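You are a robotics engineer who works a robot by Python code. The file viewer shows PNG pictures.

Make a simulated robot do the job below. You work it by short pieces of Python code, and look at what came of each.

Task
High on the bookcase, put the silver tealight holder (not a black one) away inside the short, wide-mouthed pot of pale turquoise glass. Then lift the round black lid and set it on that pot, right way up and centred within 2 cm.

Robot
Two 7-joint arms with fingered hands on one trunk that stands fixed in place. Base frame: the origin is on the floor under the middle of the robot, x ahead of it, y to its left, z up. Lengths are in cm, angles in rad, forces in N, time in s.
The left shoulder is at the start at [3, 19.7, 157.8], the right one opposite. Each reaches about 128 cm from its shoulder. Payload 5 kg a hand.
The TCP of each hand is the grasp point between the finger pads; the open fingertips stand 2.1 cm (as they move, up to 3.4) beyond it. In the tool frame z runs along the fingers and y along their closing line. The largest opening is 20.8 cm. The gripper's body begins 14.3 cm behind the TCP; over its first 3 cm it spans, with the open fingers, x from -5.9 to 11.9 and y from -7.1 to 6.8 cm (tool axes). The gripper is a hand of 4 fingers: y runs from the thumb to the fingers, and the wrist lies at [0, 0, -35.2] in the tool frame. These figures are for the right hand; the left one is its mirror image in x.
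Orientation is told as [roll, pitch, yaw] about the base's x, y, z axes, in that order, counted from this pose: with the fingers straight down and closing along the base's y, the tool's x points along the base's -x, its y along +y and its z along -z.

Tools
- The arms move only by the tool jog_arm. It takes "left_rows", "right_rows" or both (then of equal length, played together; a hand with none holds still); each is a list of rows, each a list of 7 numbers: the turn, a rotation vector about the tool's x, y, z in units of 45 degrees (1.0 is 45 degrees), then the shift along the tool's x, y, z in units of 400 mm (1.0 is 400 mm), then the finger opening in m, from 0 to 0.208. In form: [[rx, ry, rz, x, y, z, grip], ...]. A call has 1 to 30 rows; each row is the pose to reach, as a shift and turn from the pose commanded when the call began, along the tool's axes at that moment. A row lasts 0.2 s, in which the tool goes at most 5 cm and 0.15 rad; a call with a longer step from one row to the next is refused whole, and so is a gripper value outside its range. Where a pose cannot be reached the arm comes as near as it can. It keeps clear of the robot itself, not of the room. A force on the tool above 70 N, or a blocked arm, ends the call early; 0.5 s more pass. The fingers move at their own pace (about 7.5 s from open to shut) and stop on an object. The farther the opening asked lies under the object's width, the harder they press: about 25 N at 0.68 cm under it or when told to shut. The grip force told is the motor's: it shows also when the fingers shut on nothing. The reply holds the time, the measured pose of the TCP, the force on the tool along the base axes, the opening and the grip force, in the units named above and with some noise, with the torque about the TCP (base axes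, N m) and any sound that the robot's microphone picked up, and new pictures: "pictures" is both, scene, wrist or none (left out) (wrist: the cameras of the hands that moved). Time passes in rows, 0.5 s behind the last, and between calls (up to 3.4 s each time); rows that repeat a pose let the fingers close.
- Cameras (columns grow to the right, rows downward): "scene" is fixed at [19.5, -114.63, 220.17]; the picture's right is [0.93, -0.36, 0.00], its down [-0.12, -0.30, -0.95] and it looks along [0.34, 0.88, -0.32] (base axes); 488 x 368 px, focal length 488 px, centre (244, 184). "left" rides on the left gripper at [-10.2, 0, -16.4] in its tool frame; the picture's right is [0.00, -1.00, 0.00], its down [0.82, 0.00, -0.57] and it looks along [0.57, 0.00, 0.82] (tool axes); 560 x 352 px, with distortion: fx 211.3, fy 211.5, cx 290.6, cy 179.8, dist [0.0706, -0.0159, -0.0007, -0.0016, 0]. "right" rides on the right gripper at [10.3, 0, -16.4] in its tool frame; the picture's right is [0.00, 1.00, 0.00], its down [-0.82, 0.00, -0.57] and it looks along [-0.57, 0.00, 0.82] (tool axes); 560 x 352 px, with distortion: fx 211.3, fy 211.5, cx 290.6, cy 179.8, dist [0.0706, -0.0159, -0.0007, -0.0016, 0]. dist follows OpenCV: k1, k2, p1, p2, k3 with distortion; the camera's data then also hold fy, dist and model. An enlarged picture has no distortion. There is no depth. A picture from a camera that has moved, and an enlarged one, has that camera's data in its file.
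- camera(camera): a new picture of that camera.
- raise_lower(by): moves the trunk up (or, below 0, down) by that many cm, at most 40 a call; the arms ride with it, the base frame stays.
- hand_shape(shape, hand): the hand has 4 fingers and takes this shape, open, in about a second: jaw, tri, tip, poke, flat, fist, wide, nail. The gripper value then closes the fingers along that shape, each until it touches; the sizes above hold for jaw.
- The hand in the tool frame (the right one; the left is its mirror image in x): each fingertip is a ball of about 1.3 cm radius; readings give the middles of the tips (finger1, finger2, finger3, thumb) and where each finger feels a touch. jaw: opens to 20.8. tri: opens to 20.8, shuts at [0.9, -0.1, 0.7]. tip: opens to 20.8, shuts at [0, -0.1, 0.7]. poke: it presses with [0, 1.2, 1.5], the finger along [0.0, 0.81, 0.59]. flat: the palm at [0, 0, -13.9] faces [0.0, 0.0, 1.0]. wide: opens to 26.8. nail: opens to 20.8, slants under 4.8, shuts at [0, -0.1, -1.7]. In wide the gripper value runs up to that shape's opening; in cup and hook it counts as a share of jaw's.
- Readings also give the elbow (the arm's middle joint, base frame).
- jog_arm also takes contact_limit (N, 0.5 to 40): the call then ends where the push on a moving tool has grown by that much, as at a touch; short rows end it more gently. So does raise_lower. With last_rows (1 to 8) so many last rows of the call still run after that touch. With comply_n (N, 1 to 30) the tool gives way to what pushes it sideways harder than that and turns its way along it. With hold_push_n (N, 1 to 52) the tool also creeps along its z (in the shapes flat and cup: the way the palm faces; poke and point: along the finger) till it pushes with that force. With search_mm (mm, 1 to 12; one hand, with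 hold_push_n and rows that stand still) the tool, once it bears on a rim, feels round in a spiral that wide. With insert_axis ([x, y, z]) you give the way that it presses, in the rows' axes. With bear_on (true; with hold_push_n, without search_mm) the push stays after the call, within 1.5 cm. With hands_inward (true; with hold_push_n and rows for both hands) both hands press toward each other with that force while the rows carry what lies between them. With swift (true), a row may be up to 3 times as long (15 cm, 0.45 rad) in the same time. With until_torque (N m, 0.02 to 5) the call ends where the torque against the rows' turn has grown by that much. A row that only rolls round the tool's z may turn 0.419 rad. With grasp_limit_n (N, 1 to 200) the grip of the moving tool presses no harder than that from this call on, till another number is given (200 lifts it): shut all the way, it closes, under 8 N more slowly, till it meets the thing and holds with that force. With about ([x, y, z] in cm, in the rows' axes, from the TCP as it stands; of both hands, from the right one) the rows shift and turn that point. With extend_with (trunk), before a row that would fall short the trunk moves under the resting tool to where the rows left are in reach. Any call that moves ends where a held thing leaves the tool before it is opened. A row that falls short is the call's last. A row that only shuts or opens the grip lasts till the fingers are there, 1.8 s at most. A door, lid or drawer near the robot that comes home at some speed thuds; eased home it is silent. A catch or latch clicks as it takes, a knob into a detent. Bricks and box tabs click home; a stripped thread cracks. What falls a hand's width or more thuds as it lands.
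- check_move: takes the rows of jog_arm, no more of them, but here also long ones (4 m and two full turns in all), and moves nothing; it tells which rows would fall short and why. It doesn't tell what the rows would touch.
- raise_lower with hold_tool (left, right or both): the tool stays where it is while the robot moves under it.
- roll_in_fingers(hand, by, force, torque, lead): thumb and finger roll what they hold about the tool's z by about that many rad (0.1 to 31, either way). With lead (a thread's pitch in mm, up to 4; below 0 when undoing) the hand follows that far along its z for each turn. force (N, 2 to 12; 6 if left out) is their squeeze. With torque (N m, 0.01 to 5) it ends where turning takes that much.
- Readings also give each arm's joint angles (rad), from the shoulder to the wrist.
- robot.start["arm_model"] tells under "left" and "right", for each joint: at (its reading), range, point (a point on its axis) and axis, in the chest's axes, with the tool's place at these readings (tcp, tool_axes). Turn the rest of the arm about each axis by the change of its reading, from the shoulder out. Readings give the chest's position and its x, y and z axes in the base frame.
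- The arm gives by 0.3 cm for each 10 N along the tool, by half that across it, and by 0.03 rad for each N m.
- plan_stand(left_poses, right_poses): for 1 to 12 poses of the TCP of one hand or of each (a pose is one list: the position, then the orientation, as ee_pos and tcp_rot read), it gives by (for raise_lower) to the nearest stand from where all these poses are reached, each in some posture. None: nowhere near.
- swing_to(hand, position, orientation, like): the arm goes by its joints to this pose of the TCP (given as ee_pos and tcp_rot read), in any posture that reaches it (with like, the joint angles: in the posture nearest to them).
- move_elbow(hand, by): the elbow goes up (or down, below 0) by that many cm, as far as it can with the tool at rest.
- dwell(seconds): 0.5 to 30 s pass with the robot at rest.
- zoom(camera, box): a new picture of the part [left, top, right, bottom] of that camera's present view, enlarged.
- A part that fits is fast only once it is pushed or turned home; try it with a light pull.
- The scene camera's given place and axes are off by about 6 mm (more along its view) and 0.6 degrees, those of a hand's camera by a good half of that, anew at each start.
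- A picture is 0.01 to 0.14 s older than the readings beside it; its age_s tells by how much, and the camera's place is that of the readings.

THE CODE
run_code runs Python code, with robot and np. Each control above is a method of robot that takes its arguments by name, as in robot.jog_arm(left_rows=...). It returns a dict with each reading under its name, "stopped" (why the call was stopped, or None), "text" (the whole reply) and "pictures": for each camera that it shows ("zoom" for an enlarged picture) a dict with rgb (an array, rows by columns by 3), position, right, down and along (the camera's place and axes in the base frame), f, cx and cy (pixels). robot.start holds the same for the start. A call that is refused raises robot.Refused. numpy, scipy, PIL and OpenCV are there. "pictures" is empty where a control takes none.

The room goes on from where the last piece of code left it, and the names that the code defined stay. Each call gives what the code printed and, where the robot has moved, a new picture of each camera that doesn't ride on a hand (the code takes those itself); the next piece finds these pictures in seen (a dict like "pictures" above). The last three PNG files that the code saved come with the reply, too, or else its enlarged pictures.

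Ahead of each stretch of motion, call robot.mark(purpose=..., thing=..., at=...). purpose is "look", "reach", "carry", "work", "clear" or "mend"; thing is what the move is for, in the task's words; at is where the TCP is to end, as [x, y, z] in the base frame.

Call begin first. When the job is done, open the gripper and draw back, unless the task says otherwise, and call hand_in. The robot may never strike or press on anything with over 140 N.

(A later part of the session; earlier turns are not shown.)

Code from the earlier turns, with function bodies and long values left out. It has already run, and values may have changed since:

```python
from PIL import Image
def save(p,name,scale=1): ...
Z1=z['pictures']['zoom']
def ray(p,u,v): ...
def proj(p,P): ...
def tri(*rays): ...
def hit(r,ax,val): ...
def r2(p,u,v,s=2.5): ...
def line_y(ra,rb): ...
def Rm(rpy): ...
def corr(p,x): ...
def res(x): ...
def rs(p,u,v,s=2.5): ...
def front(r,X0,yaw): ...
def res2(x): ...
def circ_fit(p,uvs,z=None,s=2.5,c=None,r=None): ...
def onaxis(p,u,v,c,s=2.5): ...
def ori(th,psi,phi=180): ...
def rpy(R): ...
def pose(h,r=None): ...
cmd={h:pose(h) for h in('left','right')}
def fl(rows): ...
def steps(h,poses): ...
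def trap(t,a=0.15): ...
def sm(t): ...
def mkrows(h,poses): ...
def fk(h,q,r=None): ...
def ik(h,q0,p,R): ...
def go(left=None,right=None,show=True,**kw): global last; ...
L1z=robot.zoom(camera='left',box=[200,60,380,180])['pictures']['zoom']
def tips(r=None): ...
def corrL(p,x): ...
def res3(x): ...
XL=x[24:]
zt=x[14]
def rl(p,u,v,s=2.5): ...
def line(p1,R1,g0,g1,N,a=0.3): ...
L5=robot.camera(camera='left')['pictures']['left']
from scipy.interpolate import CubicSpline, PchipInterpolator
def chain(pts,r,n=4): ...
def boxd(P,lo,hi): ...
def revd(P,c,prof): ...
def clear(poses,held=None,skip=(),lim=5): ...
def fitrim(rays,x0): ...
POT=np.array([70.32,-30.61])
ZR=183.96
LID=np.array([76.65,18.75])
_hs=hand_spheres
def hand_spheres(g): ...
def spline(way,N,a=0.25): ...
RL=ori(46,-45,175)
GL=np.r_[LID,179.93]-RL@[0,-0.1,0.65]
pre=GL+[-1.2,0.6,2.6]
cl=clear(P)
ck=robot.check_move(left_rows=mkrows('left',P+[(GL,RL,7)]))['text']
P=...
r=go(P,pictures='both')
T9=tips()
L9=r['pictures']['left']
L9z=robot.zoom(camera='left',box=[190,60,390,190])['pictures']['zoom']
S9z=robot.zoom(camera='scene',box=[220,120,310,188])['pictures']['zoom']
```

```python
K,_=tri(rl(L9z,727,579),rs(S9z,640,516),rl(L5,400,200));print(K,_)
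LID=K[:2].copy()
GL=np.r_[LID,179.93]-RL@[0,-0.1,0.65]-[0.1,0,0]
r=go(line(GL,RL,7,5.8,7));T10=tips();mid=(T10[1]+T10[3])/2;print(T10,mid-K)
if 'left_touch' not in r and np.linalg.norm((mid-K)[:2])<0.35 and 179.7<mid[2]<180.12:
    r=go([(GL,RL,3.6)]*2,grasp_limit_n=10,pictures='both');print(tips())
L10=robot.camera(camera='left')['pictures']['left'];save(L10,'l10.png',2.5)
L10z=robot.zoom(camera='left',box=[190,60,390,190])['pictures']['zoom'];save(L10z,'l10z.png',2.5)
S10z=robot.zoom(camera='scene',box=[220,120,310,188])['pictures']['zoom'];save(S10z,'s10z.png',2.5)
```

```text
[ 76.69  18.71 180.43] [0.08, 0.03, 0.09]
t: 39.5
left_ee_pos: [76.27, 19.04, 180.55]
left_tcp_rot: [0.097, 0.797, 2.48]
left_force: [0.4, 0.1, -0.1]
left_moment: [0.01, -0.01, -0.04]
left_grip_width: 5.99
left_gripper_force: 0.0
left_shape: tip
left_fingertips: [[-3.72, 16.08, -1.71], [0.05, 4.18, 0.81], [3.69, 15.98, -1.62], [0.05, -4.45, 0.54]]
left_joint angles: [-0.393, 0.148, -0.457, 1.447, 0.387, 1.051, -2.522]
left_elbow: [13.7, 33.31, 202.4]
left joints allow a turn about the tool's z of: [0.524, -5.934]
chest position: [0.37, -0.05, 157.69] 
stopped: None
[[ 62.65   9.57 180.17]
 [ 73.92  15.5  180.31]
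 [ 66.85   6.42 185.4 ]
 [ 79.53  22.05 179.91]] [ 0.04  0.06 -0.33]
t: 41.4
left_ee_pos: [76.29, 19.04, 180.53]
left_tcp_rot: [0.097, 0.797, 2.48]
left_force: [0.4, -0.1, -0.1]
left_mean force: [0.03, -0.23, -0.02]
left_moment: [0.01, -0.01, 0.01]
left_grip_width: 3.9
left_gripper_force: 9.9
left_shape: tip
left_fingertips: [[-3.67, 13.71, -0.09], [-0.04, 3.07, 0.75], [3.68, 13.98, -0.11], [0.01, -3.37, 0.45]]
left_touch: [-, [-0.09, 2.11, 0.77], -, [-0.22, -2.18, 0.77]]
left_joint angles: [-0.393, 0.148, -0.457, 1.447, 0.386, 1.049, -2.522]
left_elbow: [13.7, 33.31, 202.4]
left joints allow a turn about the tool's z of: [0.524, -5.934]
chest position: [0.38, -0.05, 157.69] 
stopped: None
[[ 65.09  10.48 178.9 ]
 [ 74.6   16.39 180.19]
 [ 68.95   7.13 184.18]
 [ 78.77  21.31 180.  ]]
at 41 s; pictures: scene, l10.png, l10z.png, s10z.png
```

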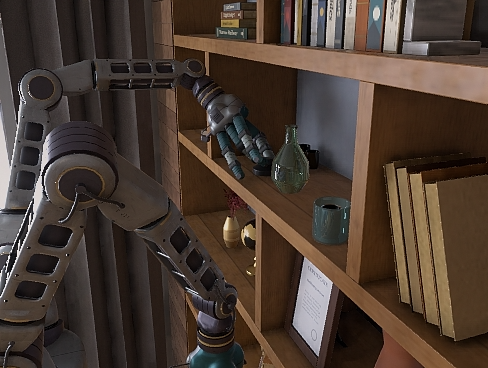

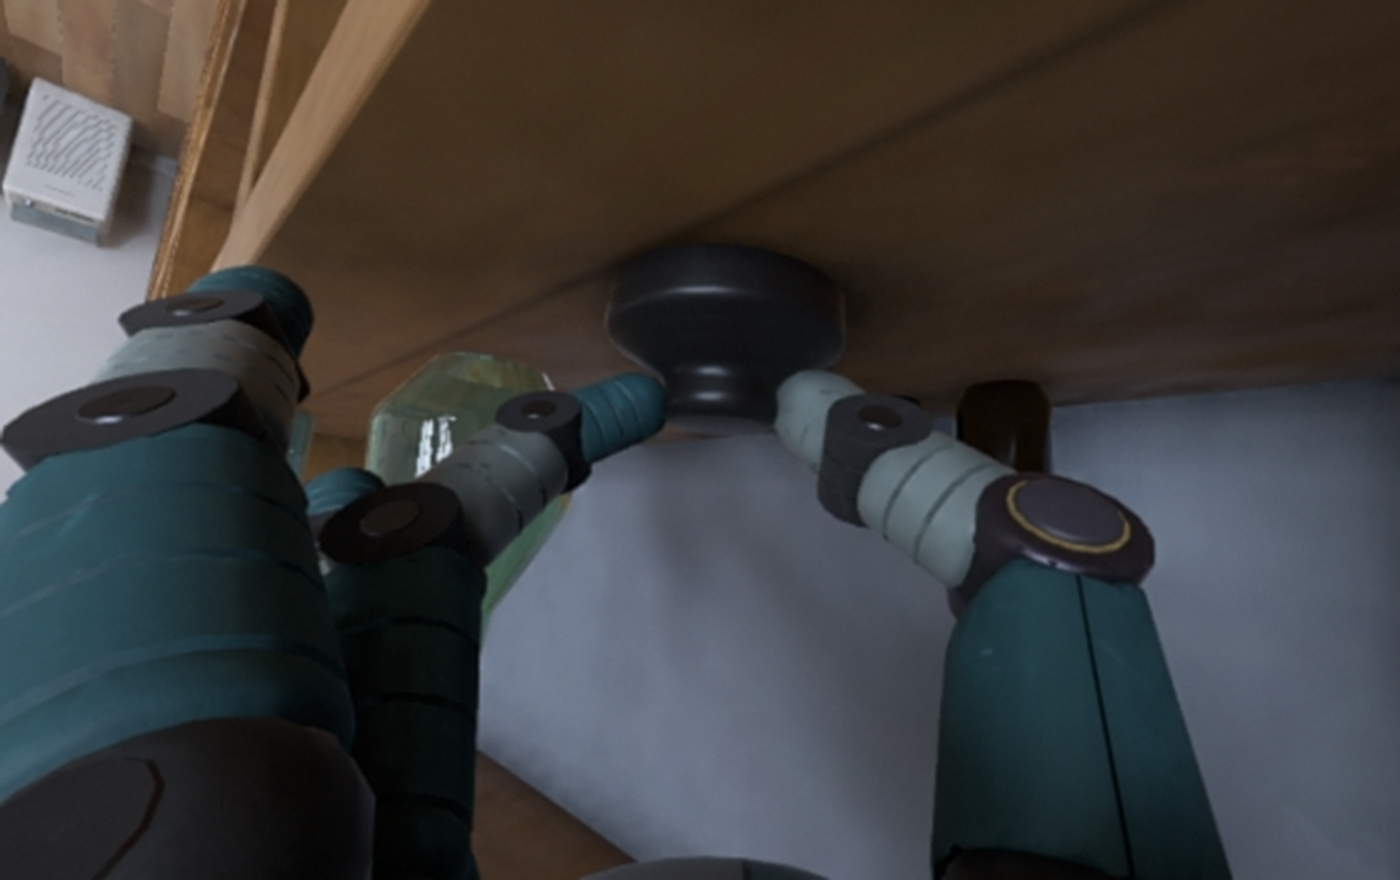

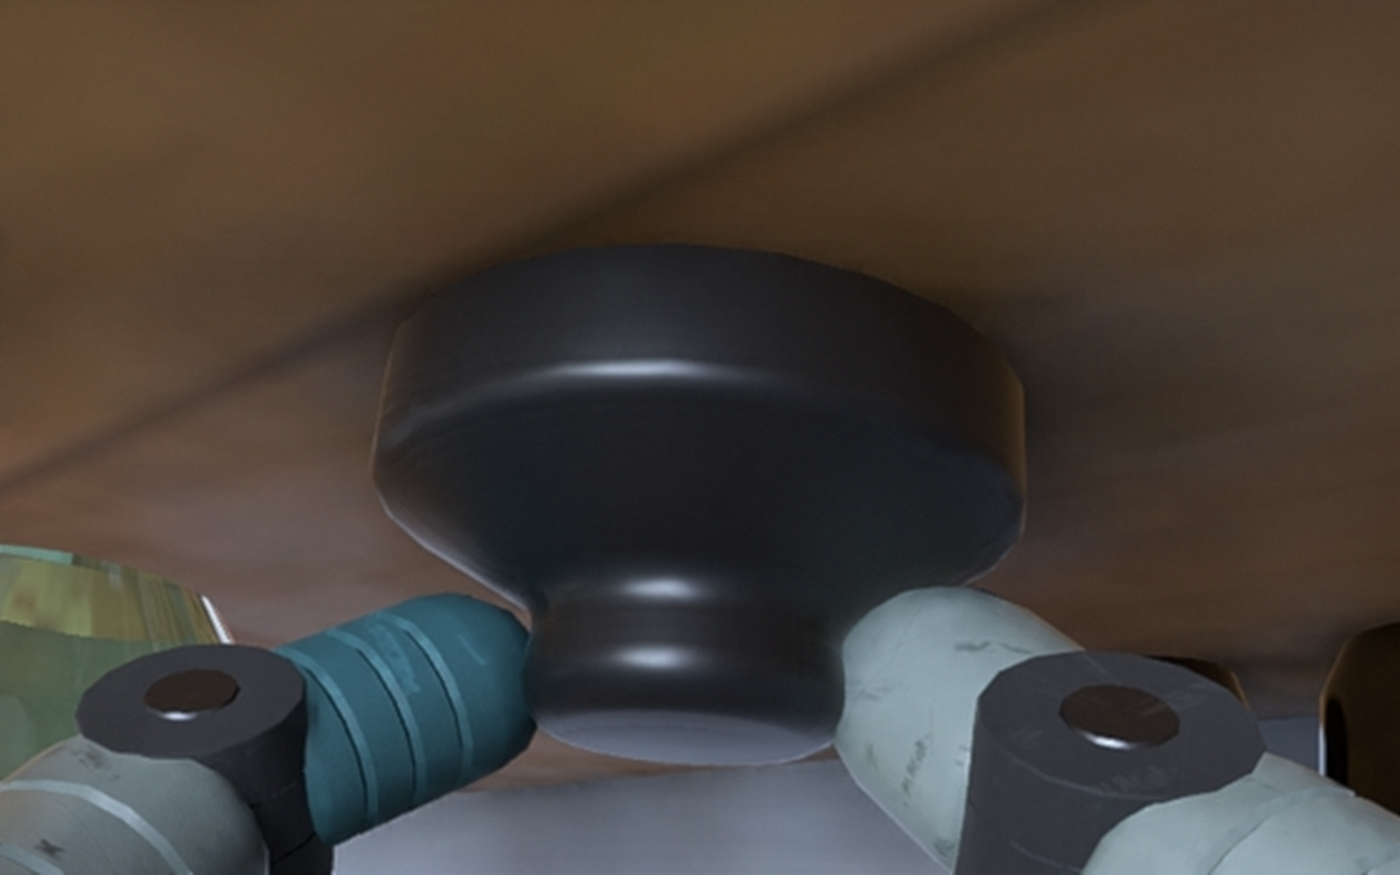

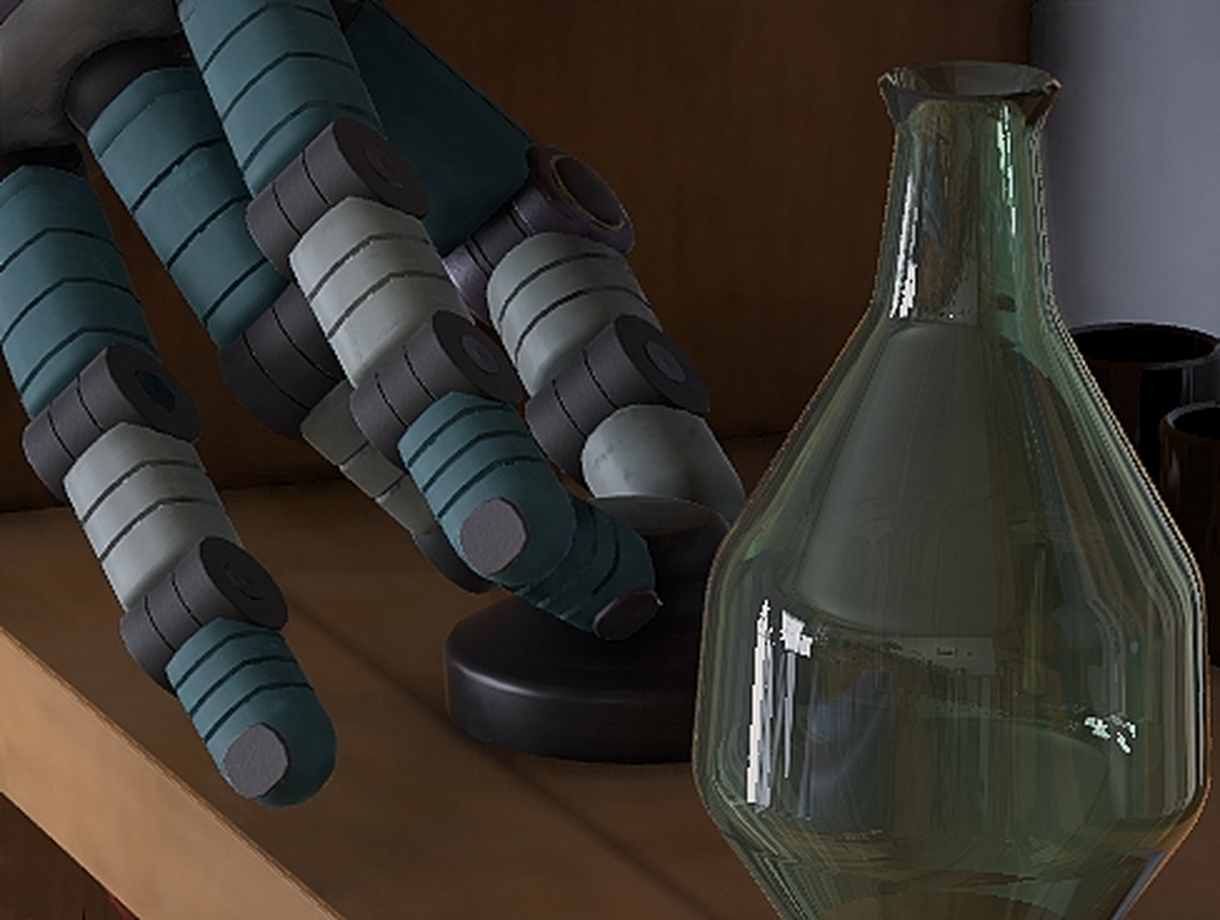

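```python
robot.mark(purpose='carry',thing='round black lid',at=[69.9,-30.4,188.7])
P=[]
for i in range(1,7):
    s=trap(i/6,0.4);P.append((GL+np.array([-1.6*s**2,0,3.0*s]),RL,3.4))
print(clear(P,skip=('lid',)))
r=go(P,pictures='both');print(tips())
L11z=robot.zoom(camera='left',box=[190,60,390,190])['pictures']['zoom'];save(L11z,'l11z.png',2.5)
S11z=robot.zoom(camera='scene',box=[220,120,310,188])['pictures']['zoom'];save(S11z,'s11z.png',2.5)
Z3c=robot.zoom(camera='scene',box=[290,188,370,248])['pictures']['zoom'];save(Z3c,'z3c.png',2.5)
```

```text
{('spare', 'shelf'): (1.1, 0), ('spare', 'vase'): (2.2, 0), ('pinch', 'shelf'): (2.6, 0), ('body', 'top'): (3.8, 2), ('body', 'wallL'): (2.7, 0)}
t: 42.9
left_ee_pos: [74.7, 18.84, 183.38]
left_tcp_rot: [0.094, 0.798, 2.48]
left_force: [0.2, 0.1, -0.7]
left_moment: [0.03, -0.03, 0.01]
left_grip_width: 3.9
left_gripper_force: 9.7
left_shape: tip
left_fingertips: [[-3.8, 12.57, 0.63], [-0.04, 3.07, 0.75], [3.63, 12.52, 0.58], [0.01, -3.37, 0.45]]
left_touch: [-, [-0.21, 2.08, 0.67], -, [-0.19, -2.14, 0.68]]
left_joint angles: [-0.412, 0.119, -0.445, 1.417, 0.344, 1.093, -2.466]
left_elbow: [12.35, 34.14, 202.76]
left joints allow a turn about the tool's z of: [0.524, -5.585]
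chest position: [0.34, -0.05, 157.69] 
stopped: None
[[ 64.57  10.79 181.05]
 [ 73.02  16.19 183.03]
 [ 68.67   7.67 186.4 ]
 [ 77.17  21.11 182.85]]
at 43 s; pictures: scene, l11z.png, s11z.png, z3c.png
```

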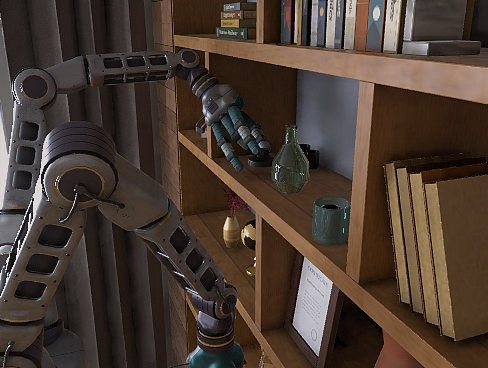

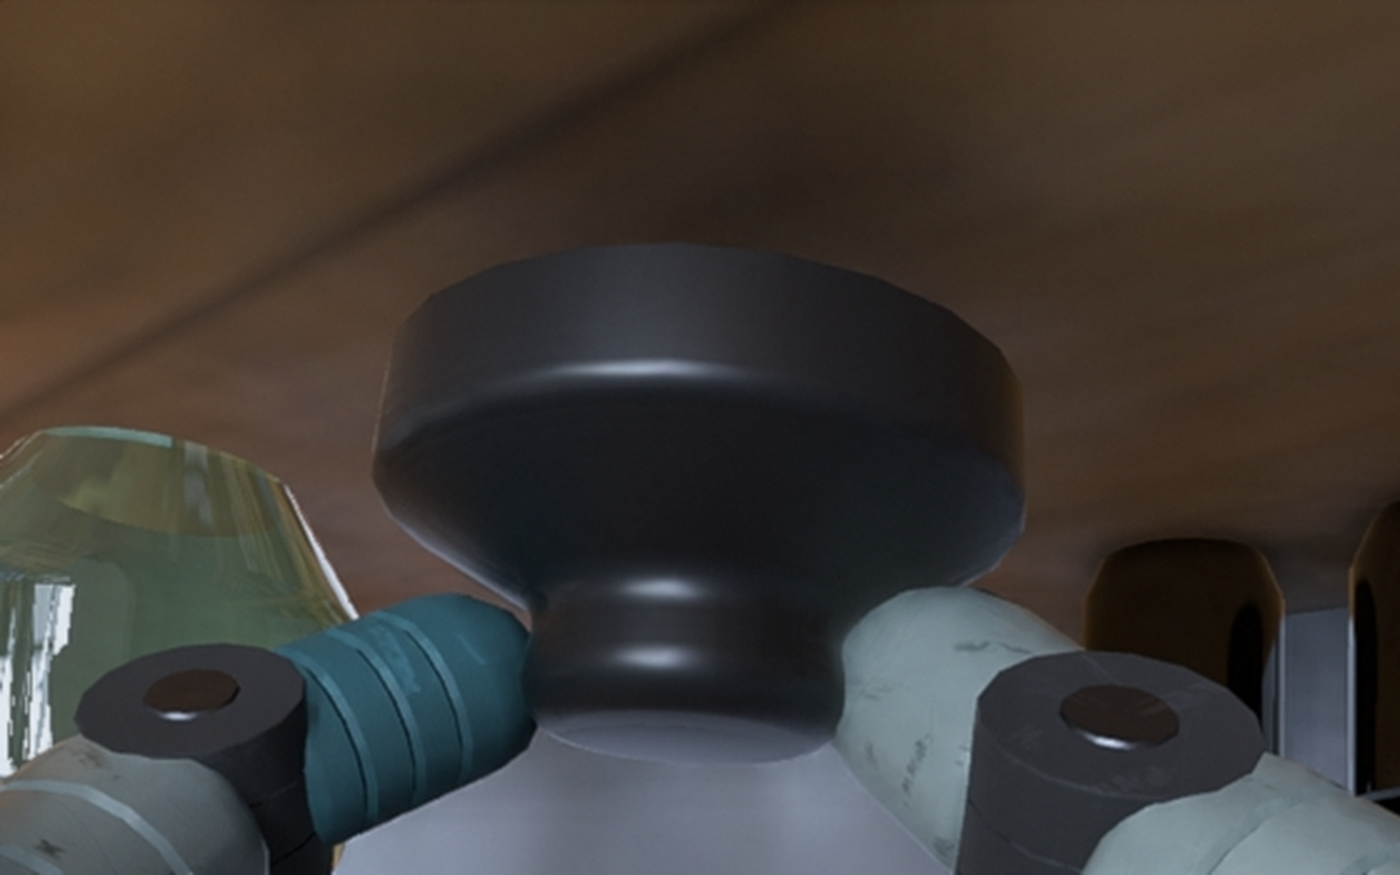

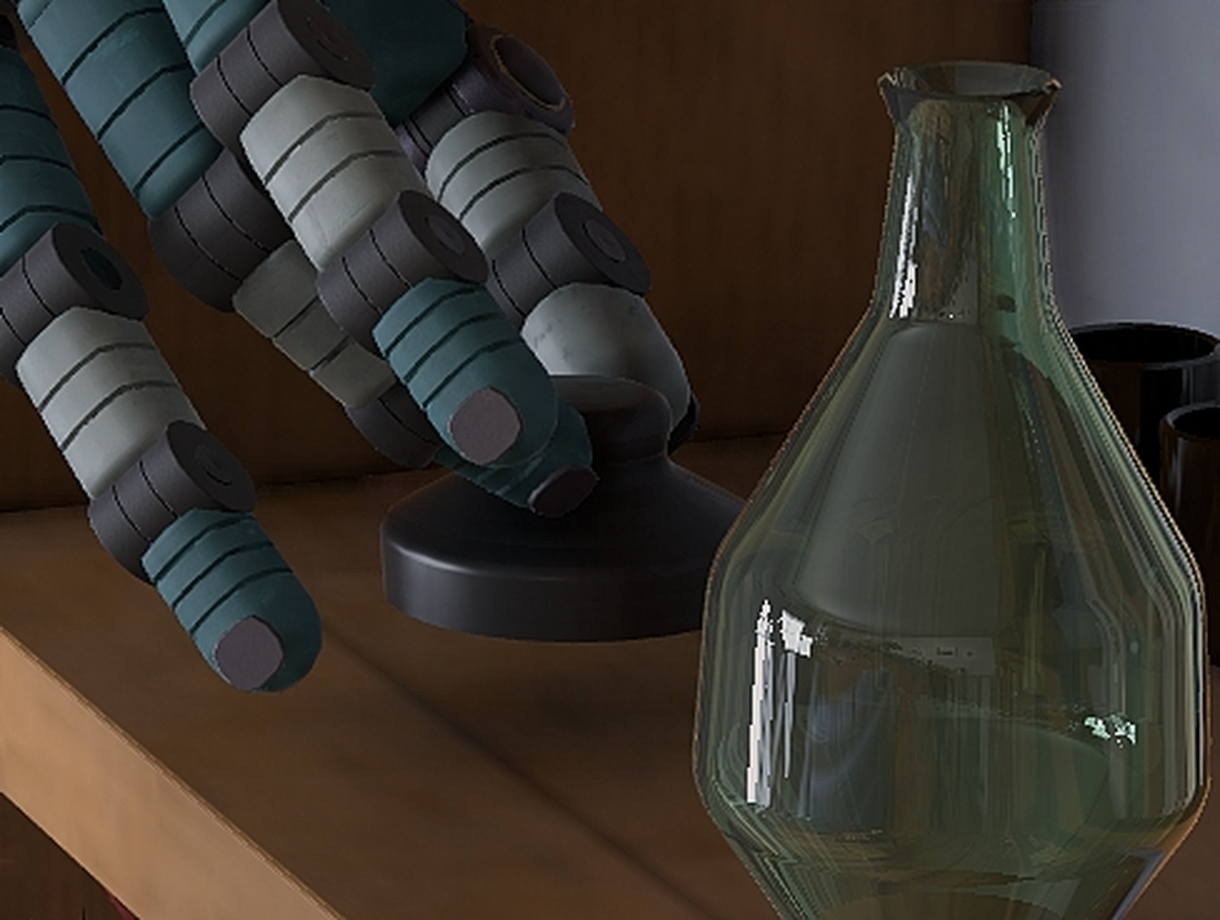

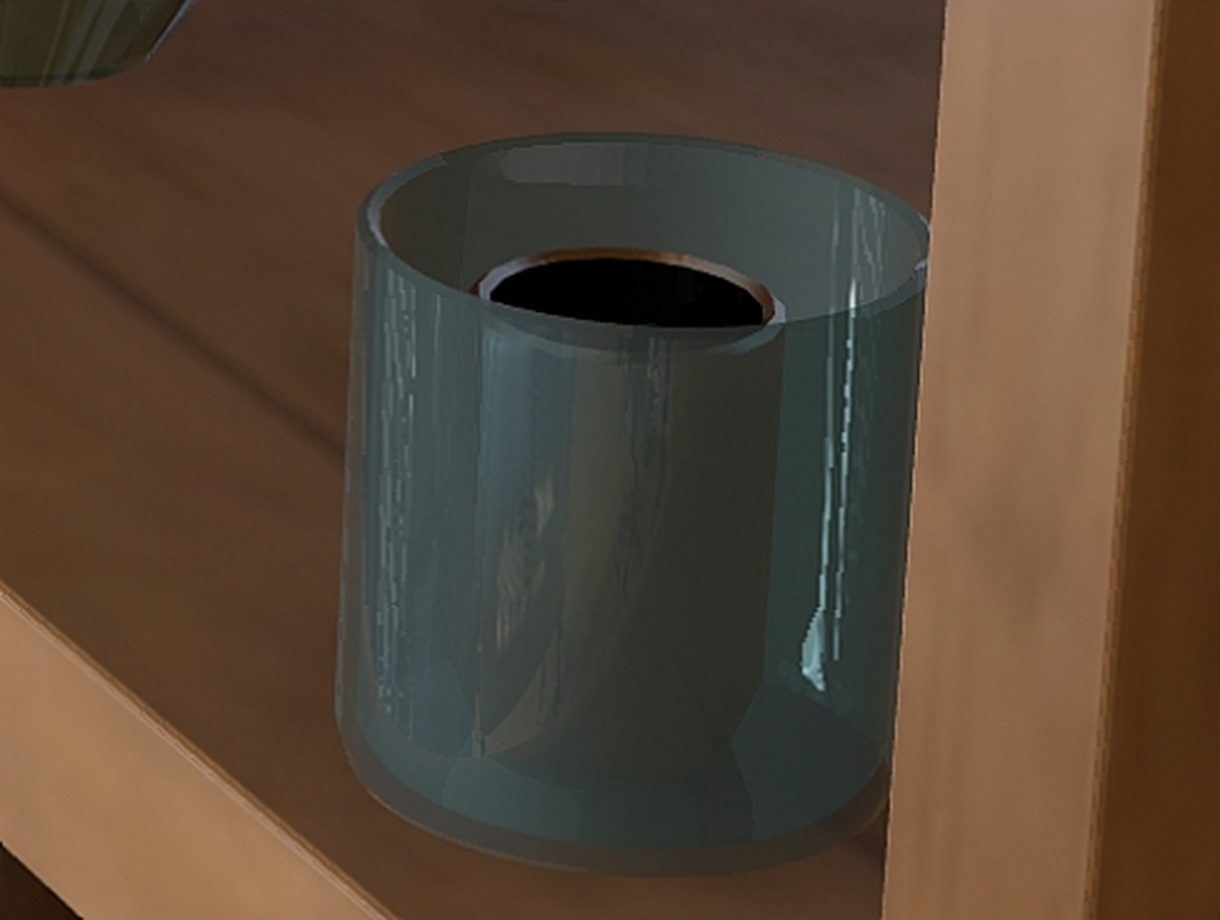

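```python
off_t=RL.T@np.array([0.29,-0.32,-4.68])
heldL=np.array([[3.5*np.cos(a),3.5*np.sin(a),-3.3,0.95] for a in np.linspace(0,2*np.pi,16,endpoint=False)])
R2=ori(46,-42,175);ab=np.r_[POT,ZR+1.3]-R2@off_t-[0.1,-0.15,0]
P=spline([[*cmd['left'][0],46,-45,175,3.4],[67.5,13.5,187.5,46,-44,175,3.4],[64.3,1,190,46,-43,175,3.4],[65,-12,190.6,46,-42,175,3.4],[67.5,-23,190.5,46,-42,175,3.4],[*ab,46,-42,175,3.4]],28)
cl=clear(P,heldL,skip=('lid',));print(ab,steps('left',P),cl)
ck=robot.check_move(left_rows=mkrows('left',P+[(ab-[0,0,3],R2,3.4)]))['text'];print(ck)
if ck.startswith('every') and all(v[0]>1.5 or k[1]=='pot' for k,v in cl.items()):
    r=go(P,pictures='both');T12=tips();print(T12);r12=r
    L12z=robot.zoom(camera='left',box=[180,40,400,185])['pictures']['zoom'];save(L12z,'l12z.png',2.5)
    S12z=robot.zoom(camera='scene',box=[280,165,380,240])['pictures']['zoom'];save(S12z,'s12z.png',2.5)
```

```text
[ 69.91 -30.16 189.94] (np.float64(2.7817030562682743), 0.004521156280069859) {('spare', 'shelf'): (4.1, 0), ('spare', 'vase'): (4.3, 0), ('body', 'top'): (2.9, 25), ('body', 'wallL'): (3.9, 0), ('held', 'shelf'): (2.9, 0), ('held', 'vase'): (2.7, 10), ('held', 'pot'): (1.4, 27), ('pinch', 'pot'): (4.0, 26), ('spare', 'wallR'): (2.0, 27)}
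every row is in reach
left fingertips at the last pose, as now bent (base frame): [[60.2, -38.6, 184.7], [68.3, -32.9, 186.6], [64.4, -41.6, 190.0], [72.2, -27.7, 186.4]]
t: 49.8
left_ee_pos: [69.83, -30.06, 189.91]
left_tcp_rot: [0.092, 0.803, 2.531]
left_force: [-0.3, -0.2, -1.0]
left_moment: [0.01, -0.02, 0.01]
left_grip_width: 3.9
left_gripper_force: 10.1
left_shape: tip
left_fingertips: [[-3.8, 12.57, 0.63], [-0.04, 3.07, 0.75], [3.63, 12.52, 0.58], [0.01, -3.37, 0.45]]
left_touch: [-, [-0.11, 2.1, 0.68], -, [-0.27, -2.14, 0.71]]
left_joint angles: [-0.873, 0.445, -0.096, 1.199, -0.237, 0.937, -1.442]
left_elbow: [19.3, 16.81, 203.06]
left joints allow a turn about the tool's z of: [1.745, -5.061]
chest position: [0.48, -0.14, 157.41] 
stopped: None
[[ 60.15 -38.63 187.54]
 [ 68.29 -32.8  189.56]
 [ 64.38 -41.53 192.92]
 [ 72.18 -27.66 189.39]]
at 50 s; pictures: scene, l12z.png, s12z.png
```

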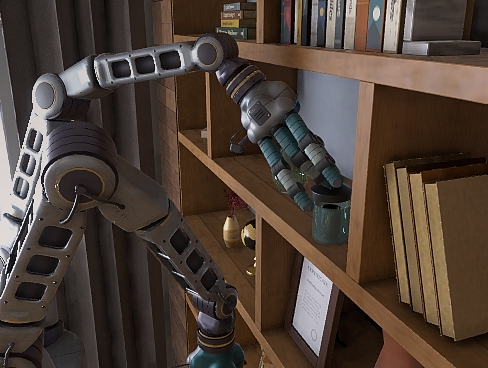

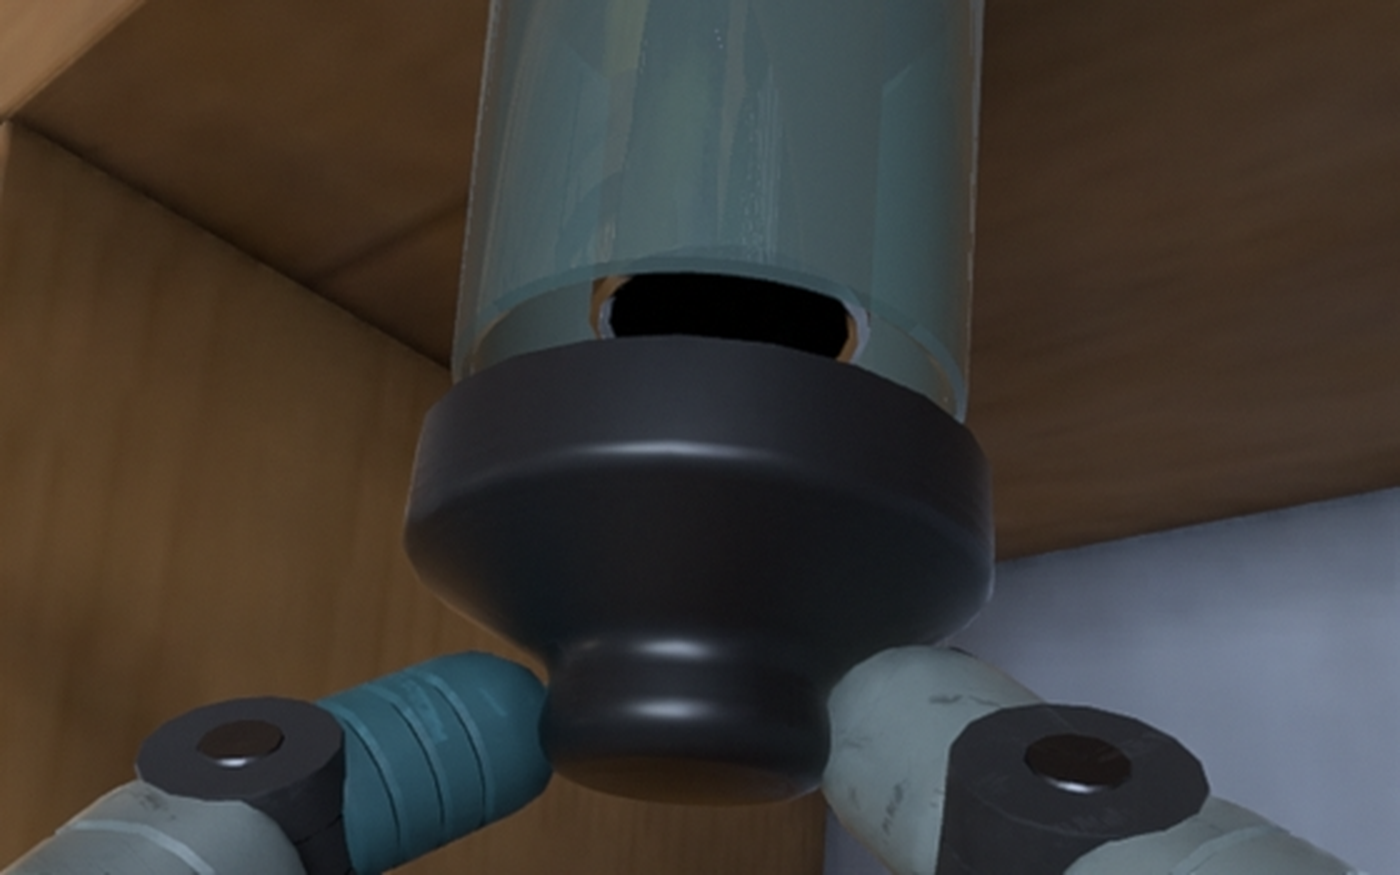

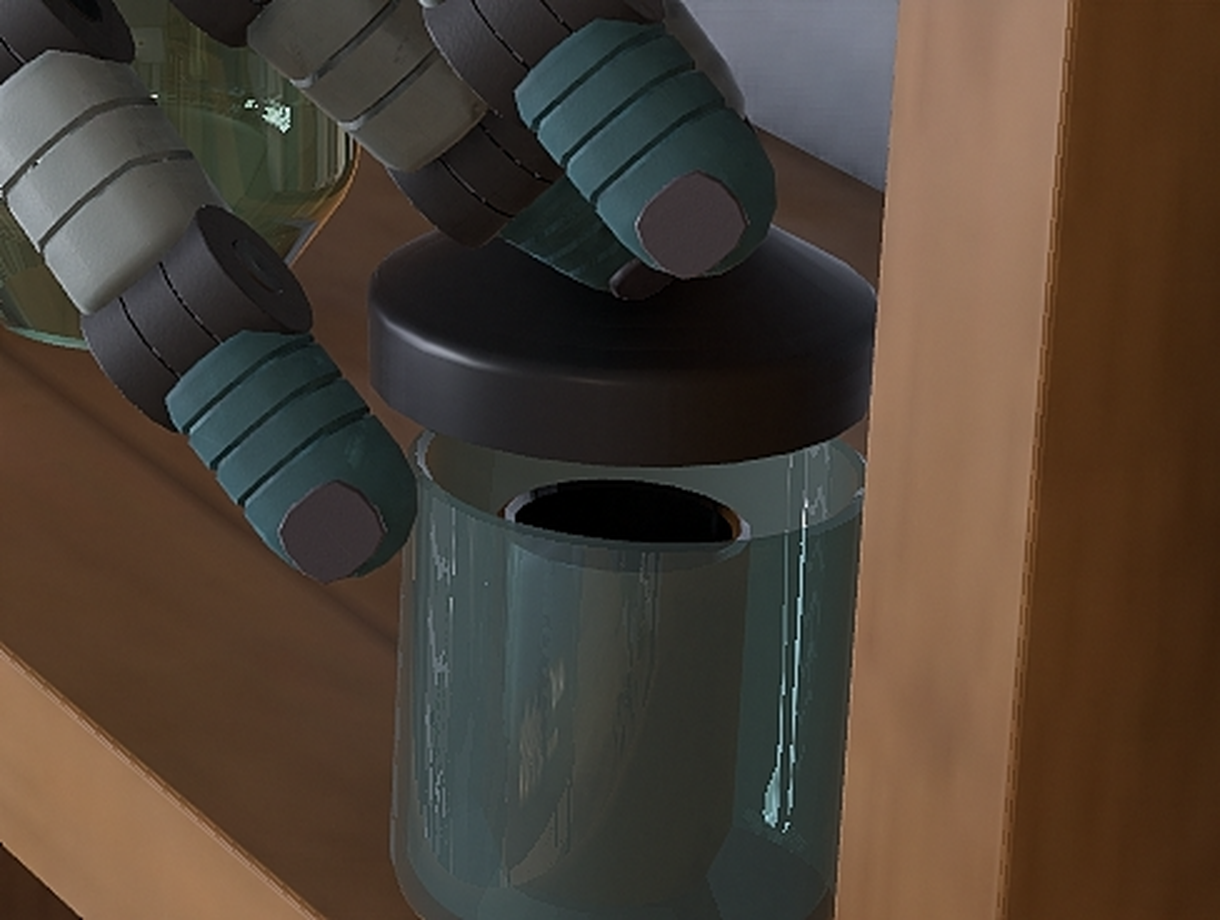

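```python
lb=fitrim([rl(L12z,*uv) for uv in[(428,412),(470,378),(545,349),(610,338),(680,335),(760,341),(840,361),(920,392),(970,428),(990,458)]]+[rs(S12z,*uv) for uv in[(371,385),(395,412),(450,438),(540,459),(640,467),(740,462),(820,445),(862,420)]],[70.3,-30.5,185.2,4.3]);print(lb)
pr_=fitrim([rl(L12z,*uv) for uv in[(452,365),(470,325),(520,291),(600,265),(700,257),(800,268),(880,296),(940,338),(967,395)]]+[rs(Z3c,*uv) for uv in [(358,222),(385,178),(445,150),(520,136),(600,131),(720,139),(830,167),(900,200),(925,283),(850,315),(700,337),(600,333),(480,308),(400,272)]],[70.3,-30.5,184,4]);print(pr_)
print(pr_[0]-lb[0])
# silhouette mid-planes
def midplane(f,p,a,b):
    (o,d1),(o,d2)=f(p,*a),f(p,*b);u=d1[:2]/np.linalg.norm(d1[:2])+d2[:2]/np.linalg.norm(d2[:2]);u/=np.linalg.norm(u);n=np.array([-u[1],u[0]]);return n,(POT-o[:2])@n
print('lid',midplane(rl,L12z,(412,470),(993,500)),'pot',midplane(rl,L12z,(456,330),(970,340)))
```

```text
(array([ 70.04, -30.31, 185.47,   4.26]), array([-0.04, -0.11, -0.1 , -0.08, -0.06, -0.02, -0.06, -0.  ,  0.04,
        0.08,  0.09,  0.14,  0.14,  0.08, -0.  , -0.04, -0.01, -0.03]))
(array([ 70.36, -30.57, 183.96,   3.96]), array([ 0.02, -0.04, -0.12, -0.12, -0.08, -0.01,  0.01,  0.03,  0.04,
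        0.02, -0.  ,  0.04,  0.03,  0.05,  0.05, -0.07, -0.09,  0.  ,
       -0.08,  0.07,  0.13,  0.09,  0.03]))
[ 0.32 -0.26 -1.52 -0.3 ]
lid (array([0.65, 0.76]), np.float64(-0.08423612408035269)) pot (array([0.65, 0.76]), np.float64(-0.07784677473090547))
at 50 s; pictures: none, as the robot has not moved
```

```python
p0=cmd['left'][0];dxy=np.array([0.30,-0.26,0])
dz=[0.15,0.4,0.7,0.95]+list(np.arange(1.15,3.3,0.16))
P=[(p0+dxy*min(1,(i+1)/3)-[0,0,d],R2,3.4) for i,d in enumerate(dz)]
robot.mark(purpose='carry',thing='round black lid',at=[float(v) for v in p0+dxy-[0,0,1.5]])
r=go(P,contact_limit=3,pictures='both');print(tips())
L13z=robot.zoom(camera='left',box=[180,40,400,185])['pictures']['zoom'];save(L13z,'l13z.png',2.5)
S13z=robot.zoom(camera='scene',box=[280,165,380,240])['pictures']['zoom'];save(S13z,'s13z.png',2.5)
```

```text
t: 52.4
left_ee_pos: [70.14, -30.32, 188.56]
left_tcp_rot: [0.09, 0.8, 2.53]
left_force: [0.0, 0.4, 0.9]
left_moment: [-0.05, 0.01, 0.02]
left_grip_width: 3.9
left_gripper_force: 10.0
left_shape: tip
left_fingertips: [[-3.8, 12.57, 0.63], [-0.04, 3.07, 0.75], [3.63, 12.52, 0.58], [0.01, -3.37, 0.45]]
left_touch: [-, [-0.11, 2.11, 0.75], -, [-0.2, -2.13, 0.68]]
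left_joint angles: [-0.866, 0.449, -0.094, 1.229, -0.241, 0.908, -1.438]
left_elbow: [19.44, 16.64, 202.71]
left joints allow a turn about the tool's z of: [1.745, -5.061]
chest position: [0.48, -0.17, 157.41]
stopped in row 10 (left hand): the force on the tool changed by as much as was asked; the commanded pose now lies on the row's line, as far along as the tool got 
stopped: stopped in row 10 (left hand): the force on the tool changed by as much as was asked; the commanded pose now lies on the row's line, as far along as the tool got
[[ 60.46 -38.89 186.18]
 [ 68.6  -33.06 188.2 ]
 [ 64.7  -41.8  191.55]
 [ 72.49 -27.92 188.04]]
at 52 s; pictures: scene, l13z.png, s13z.png
```

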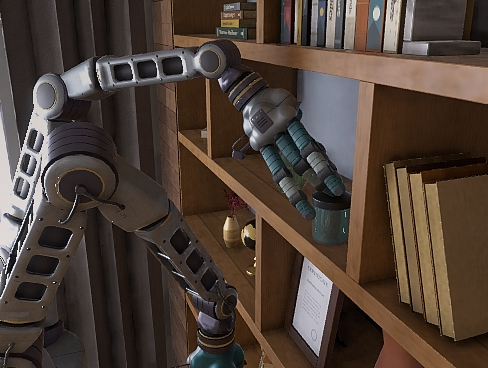

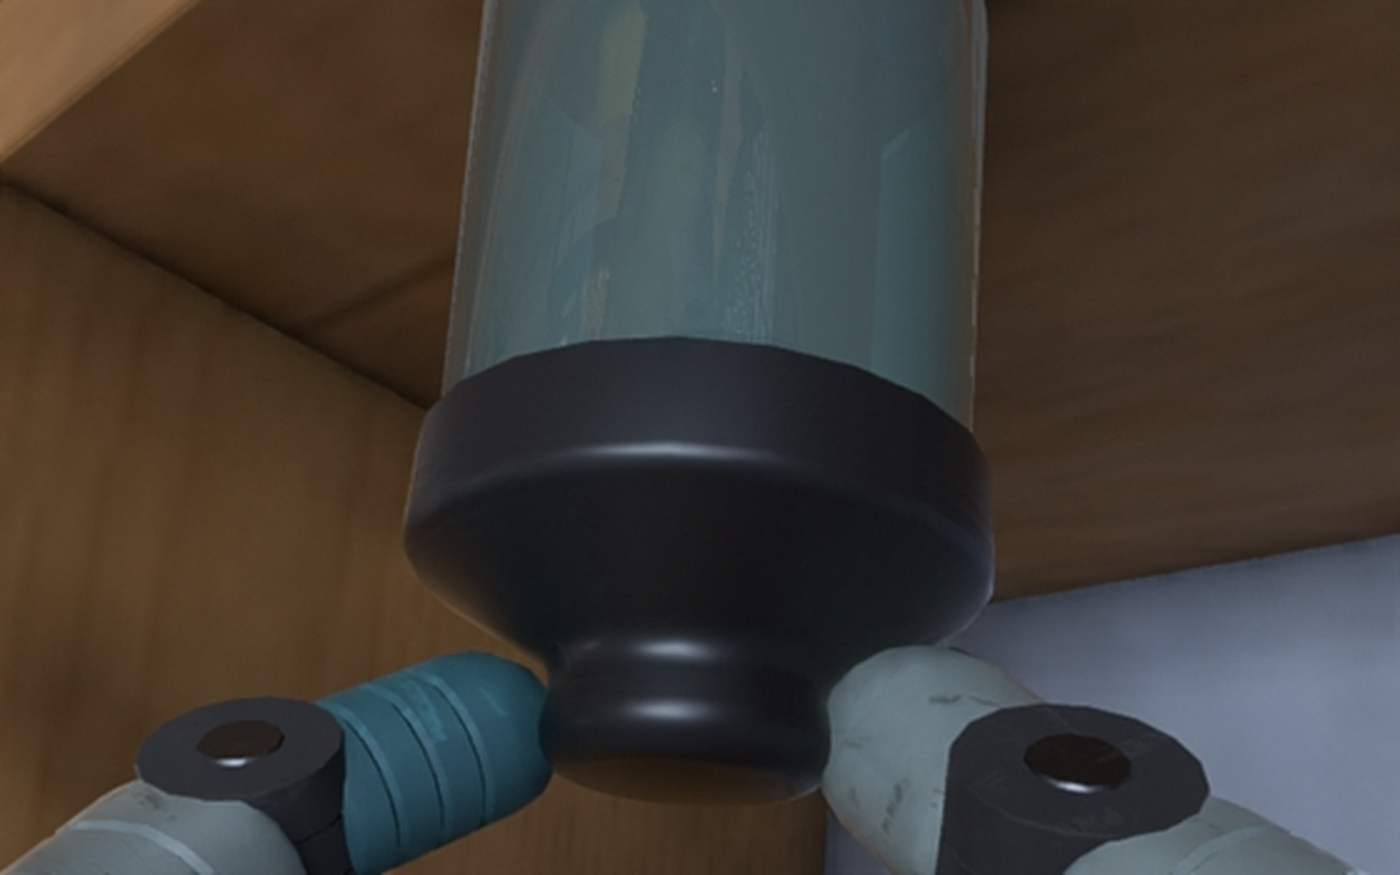

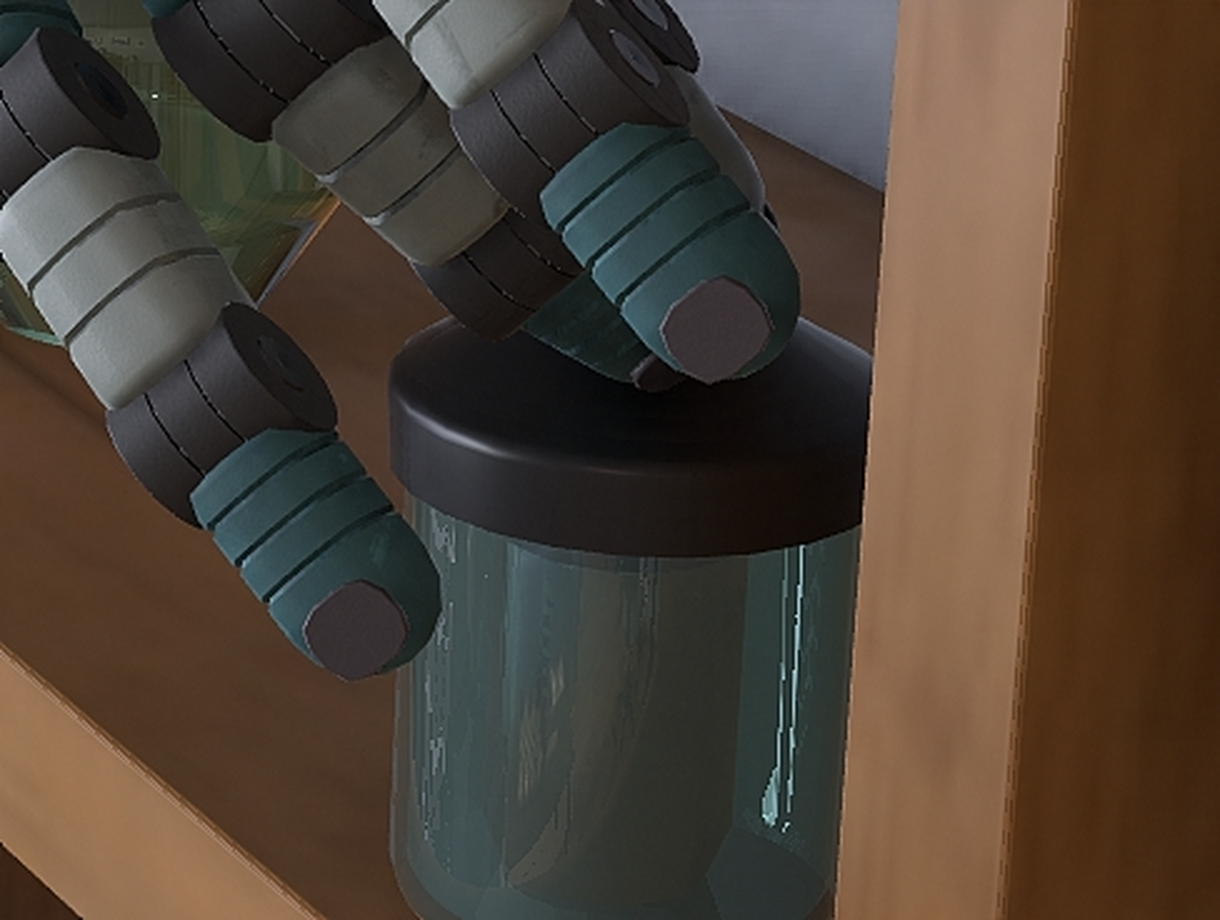

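```python
p0,Rc=cmd['left'];end=p0+np.array([-17,12,3.0])
robot.mark(purpose='clear',thing='round black lid',at=[float(v) for v in end])
r=go([(p0,Rc,4.8),(p0,Rc,7.5)],pictures='none')
if r['left_grip_width']>6.8 and 'left_touch' not in r:
    P=[]
    for i in range(1,14):
        s=trap(i/13,0.35);P.append((p0+(end-p0)*np.array([s,s,1-(1-s)**3]),Rc,7.5+1.5*s))
    print(clear(P,skip=('lid',)))
    r=go(P,pictures='both')
L14=robot.camera(camera='left')['pictures']['left'];
L14z=robot.zoom(camera='left',box=[220,70,380,190])['pictures']['zoom'];save(L14z,'l14z.png',2.5)
S14z=robot.zoom(camera='scene',box=[280,172,380,247])['pictures']['zoom'];save(S14z,'s14z.png',2.5)
Z1c=robot.zoom(camera='scene',box=[220,110,370,260])['pictures']['zoom']
Image.fromarray(np.hstack([Z1['rgb'],Z1c['rgb']]).astype(np.uint8)).resize((1464,552),Image.LANCZOS).save('cmp.png')
```

```text
t: 54.2
left_ee_pos: [70.11, -30.32, 188.53]
left_tcp_rot: [0.09, 0.8, 2.53]
left_force: [0.3, 0.4, -1.2]
left_mean force: [0.07, 0.06, 0.41]
left_moment: [0.01, 0.03, -0.02]
left_grip_width: 7.51
left_gripper_force: 0.1
left_shape: tip
left_fingertips: [[-3.71, 16.32, -1.93], [-0.03, 4.95, 0.76], [3.77, 16.42, -1.9], [0.01, -5.27, 0.57]]
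left_joint angles: [-0.867, 0.449, -0.094, 1.23, -0.241, 0.906, -1.438]
left_elbow: [19.44, 16.64, 202.71]
left joints allow a turn about the tool's z of: [1.745, -5.061]
chest position: [0.49, -0.17, 157.41] 
stopped: None
{('spare', 'wallR'): (2.1, 0), ('pinch', 'pot'): (2.9, 0), ('body', 'top'): (3.9, 2)}
t: 57.8
left_ee_pos: [53.14, -18.36, 191.44]
left_tcp_rot: [0.09, 0.798, 2.53]
left_force: [0.7, -0.5, 0.0]
left_moment: [-0.01, 0.03, -0.01]
left_grip_width: 8.9
left_gripper_force: 0.1
left_shape: tip
left_fingertips: [[-3.74, 16.41, -2.01], [0.02, 5.74, 0.86], [3.77, 16.42, -1.9], [-0.02, -5.93, 0.5]]
left_joint angles: [-0.96, 0.033, -0.052, 1.632, -0.356, 0.958, -1.29]
left_elbow: [6.57, 31.79, 204.23]
left joints allow a turn about the tool's z of: [1.571, -4.189]
chest position: [0.43, -0.08, 157.49] 
stopped: None
at 58 s; pictures: scene, l14z.png, s14z.png, cmp.png
```

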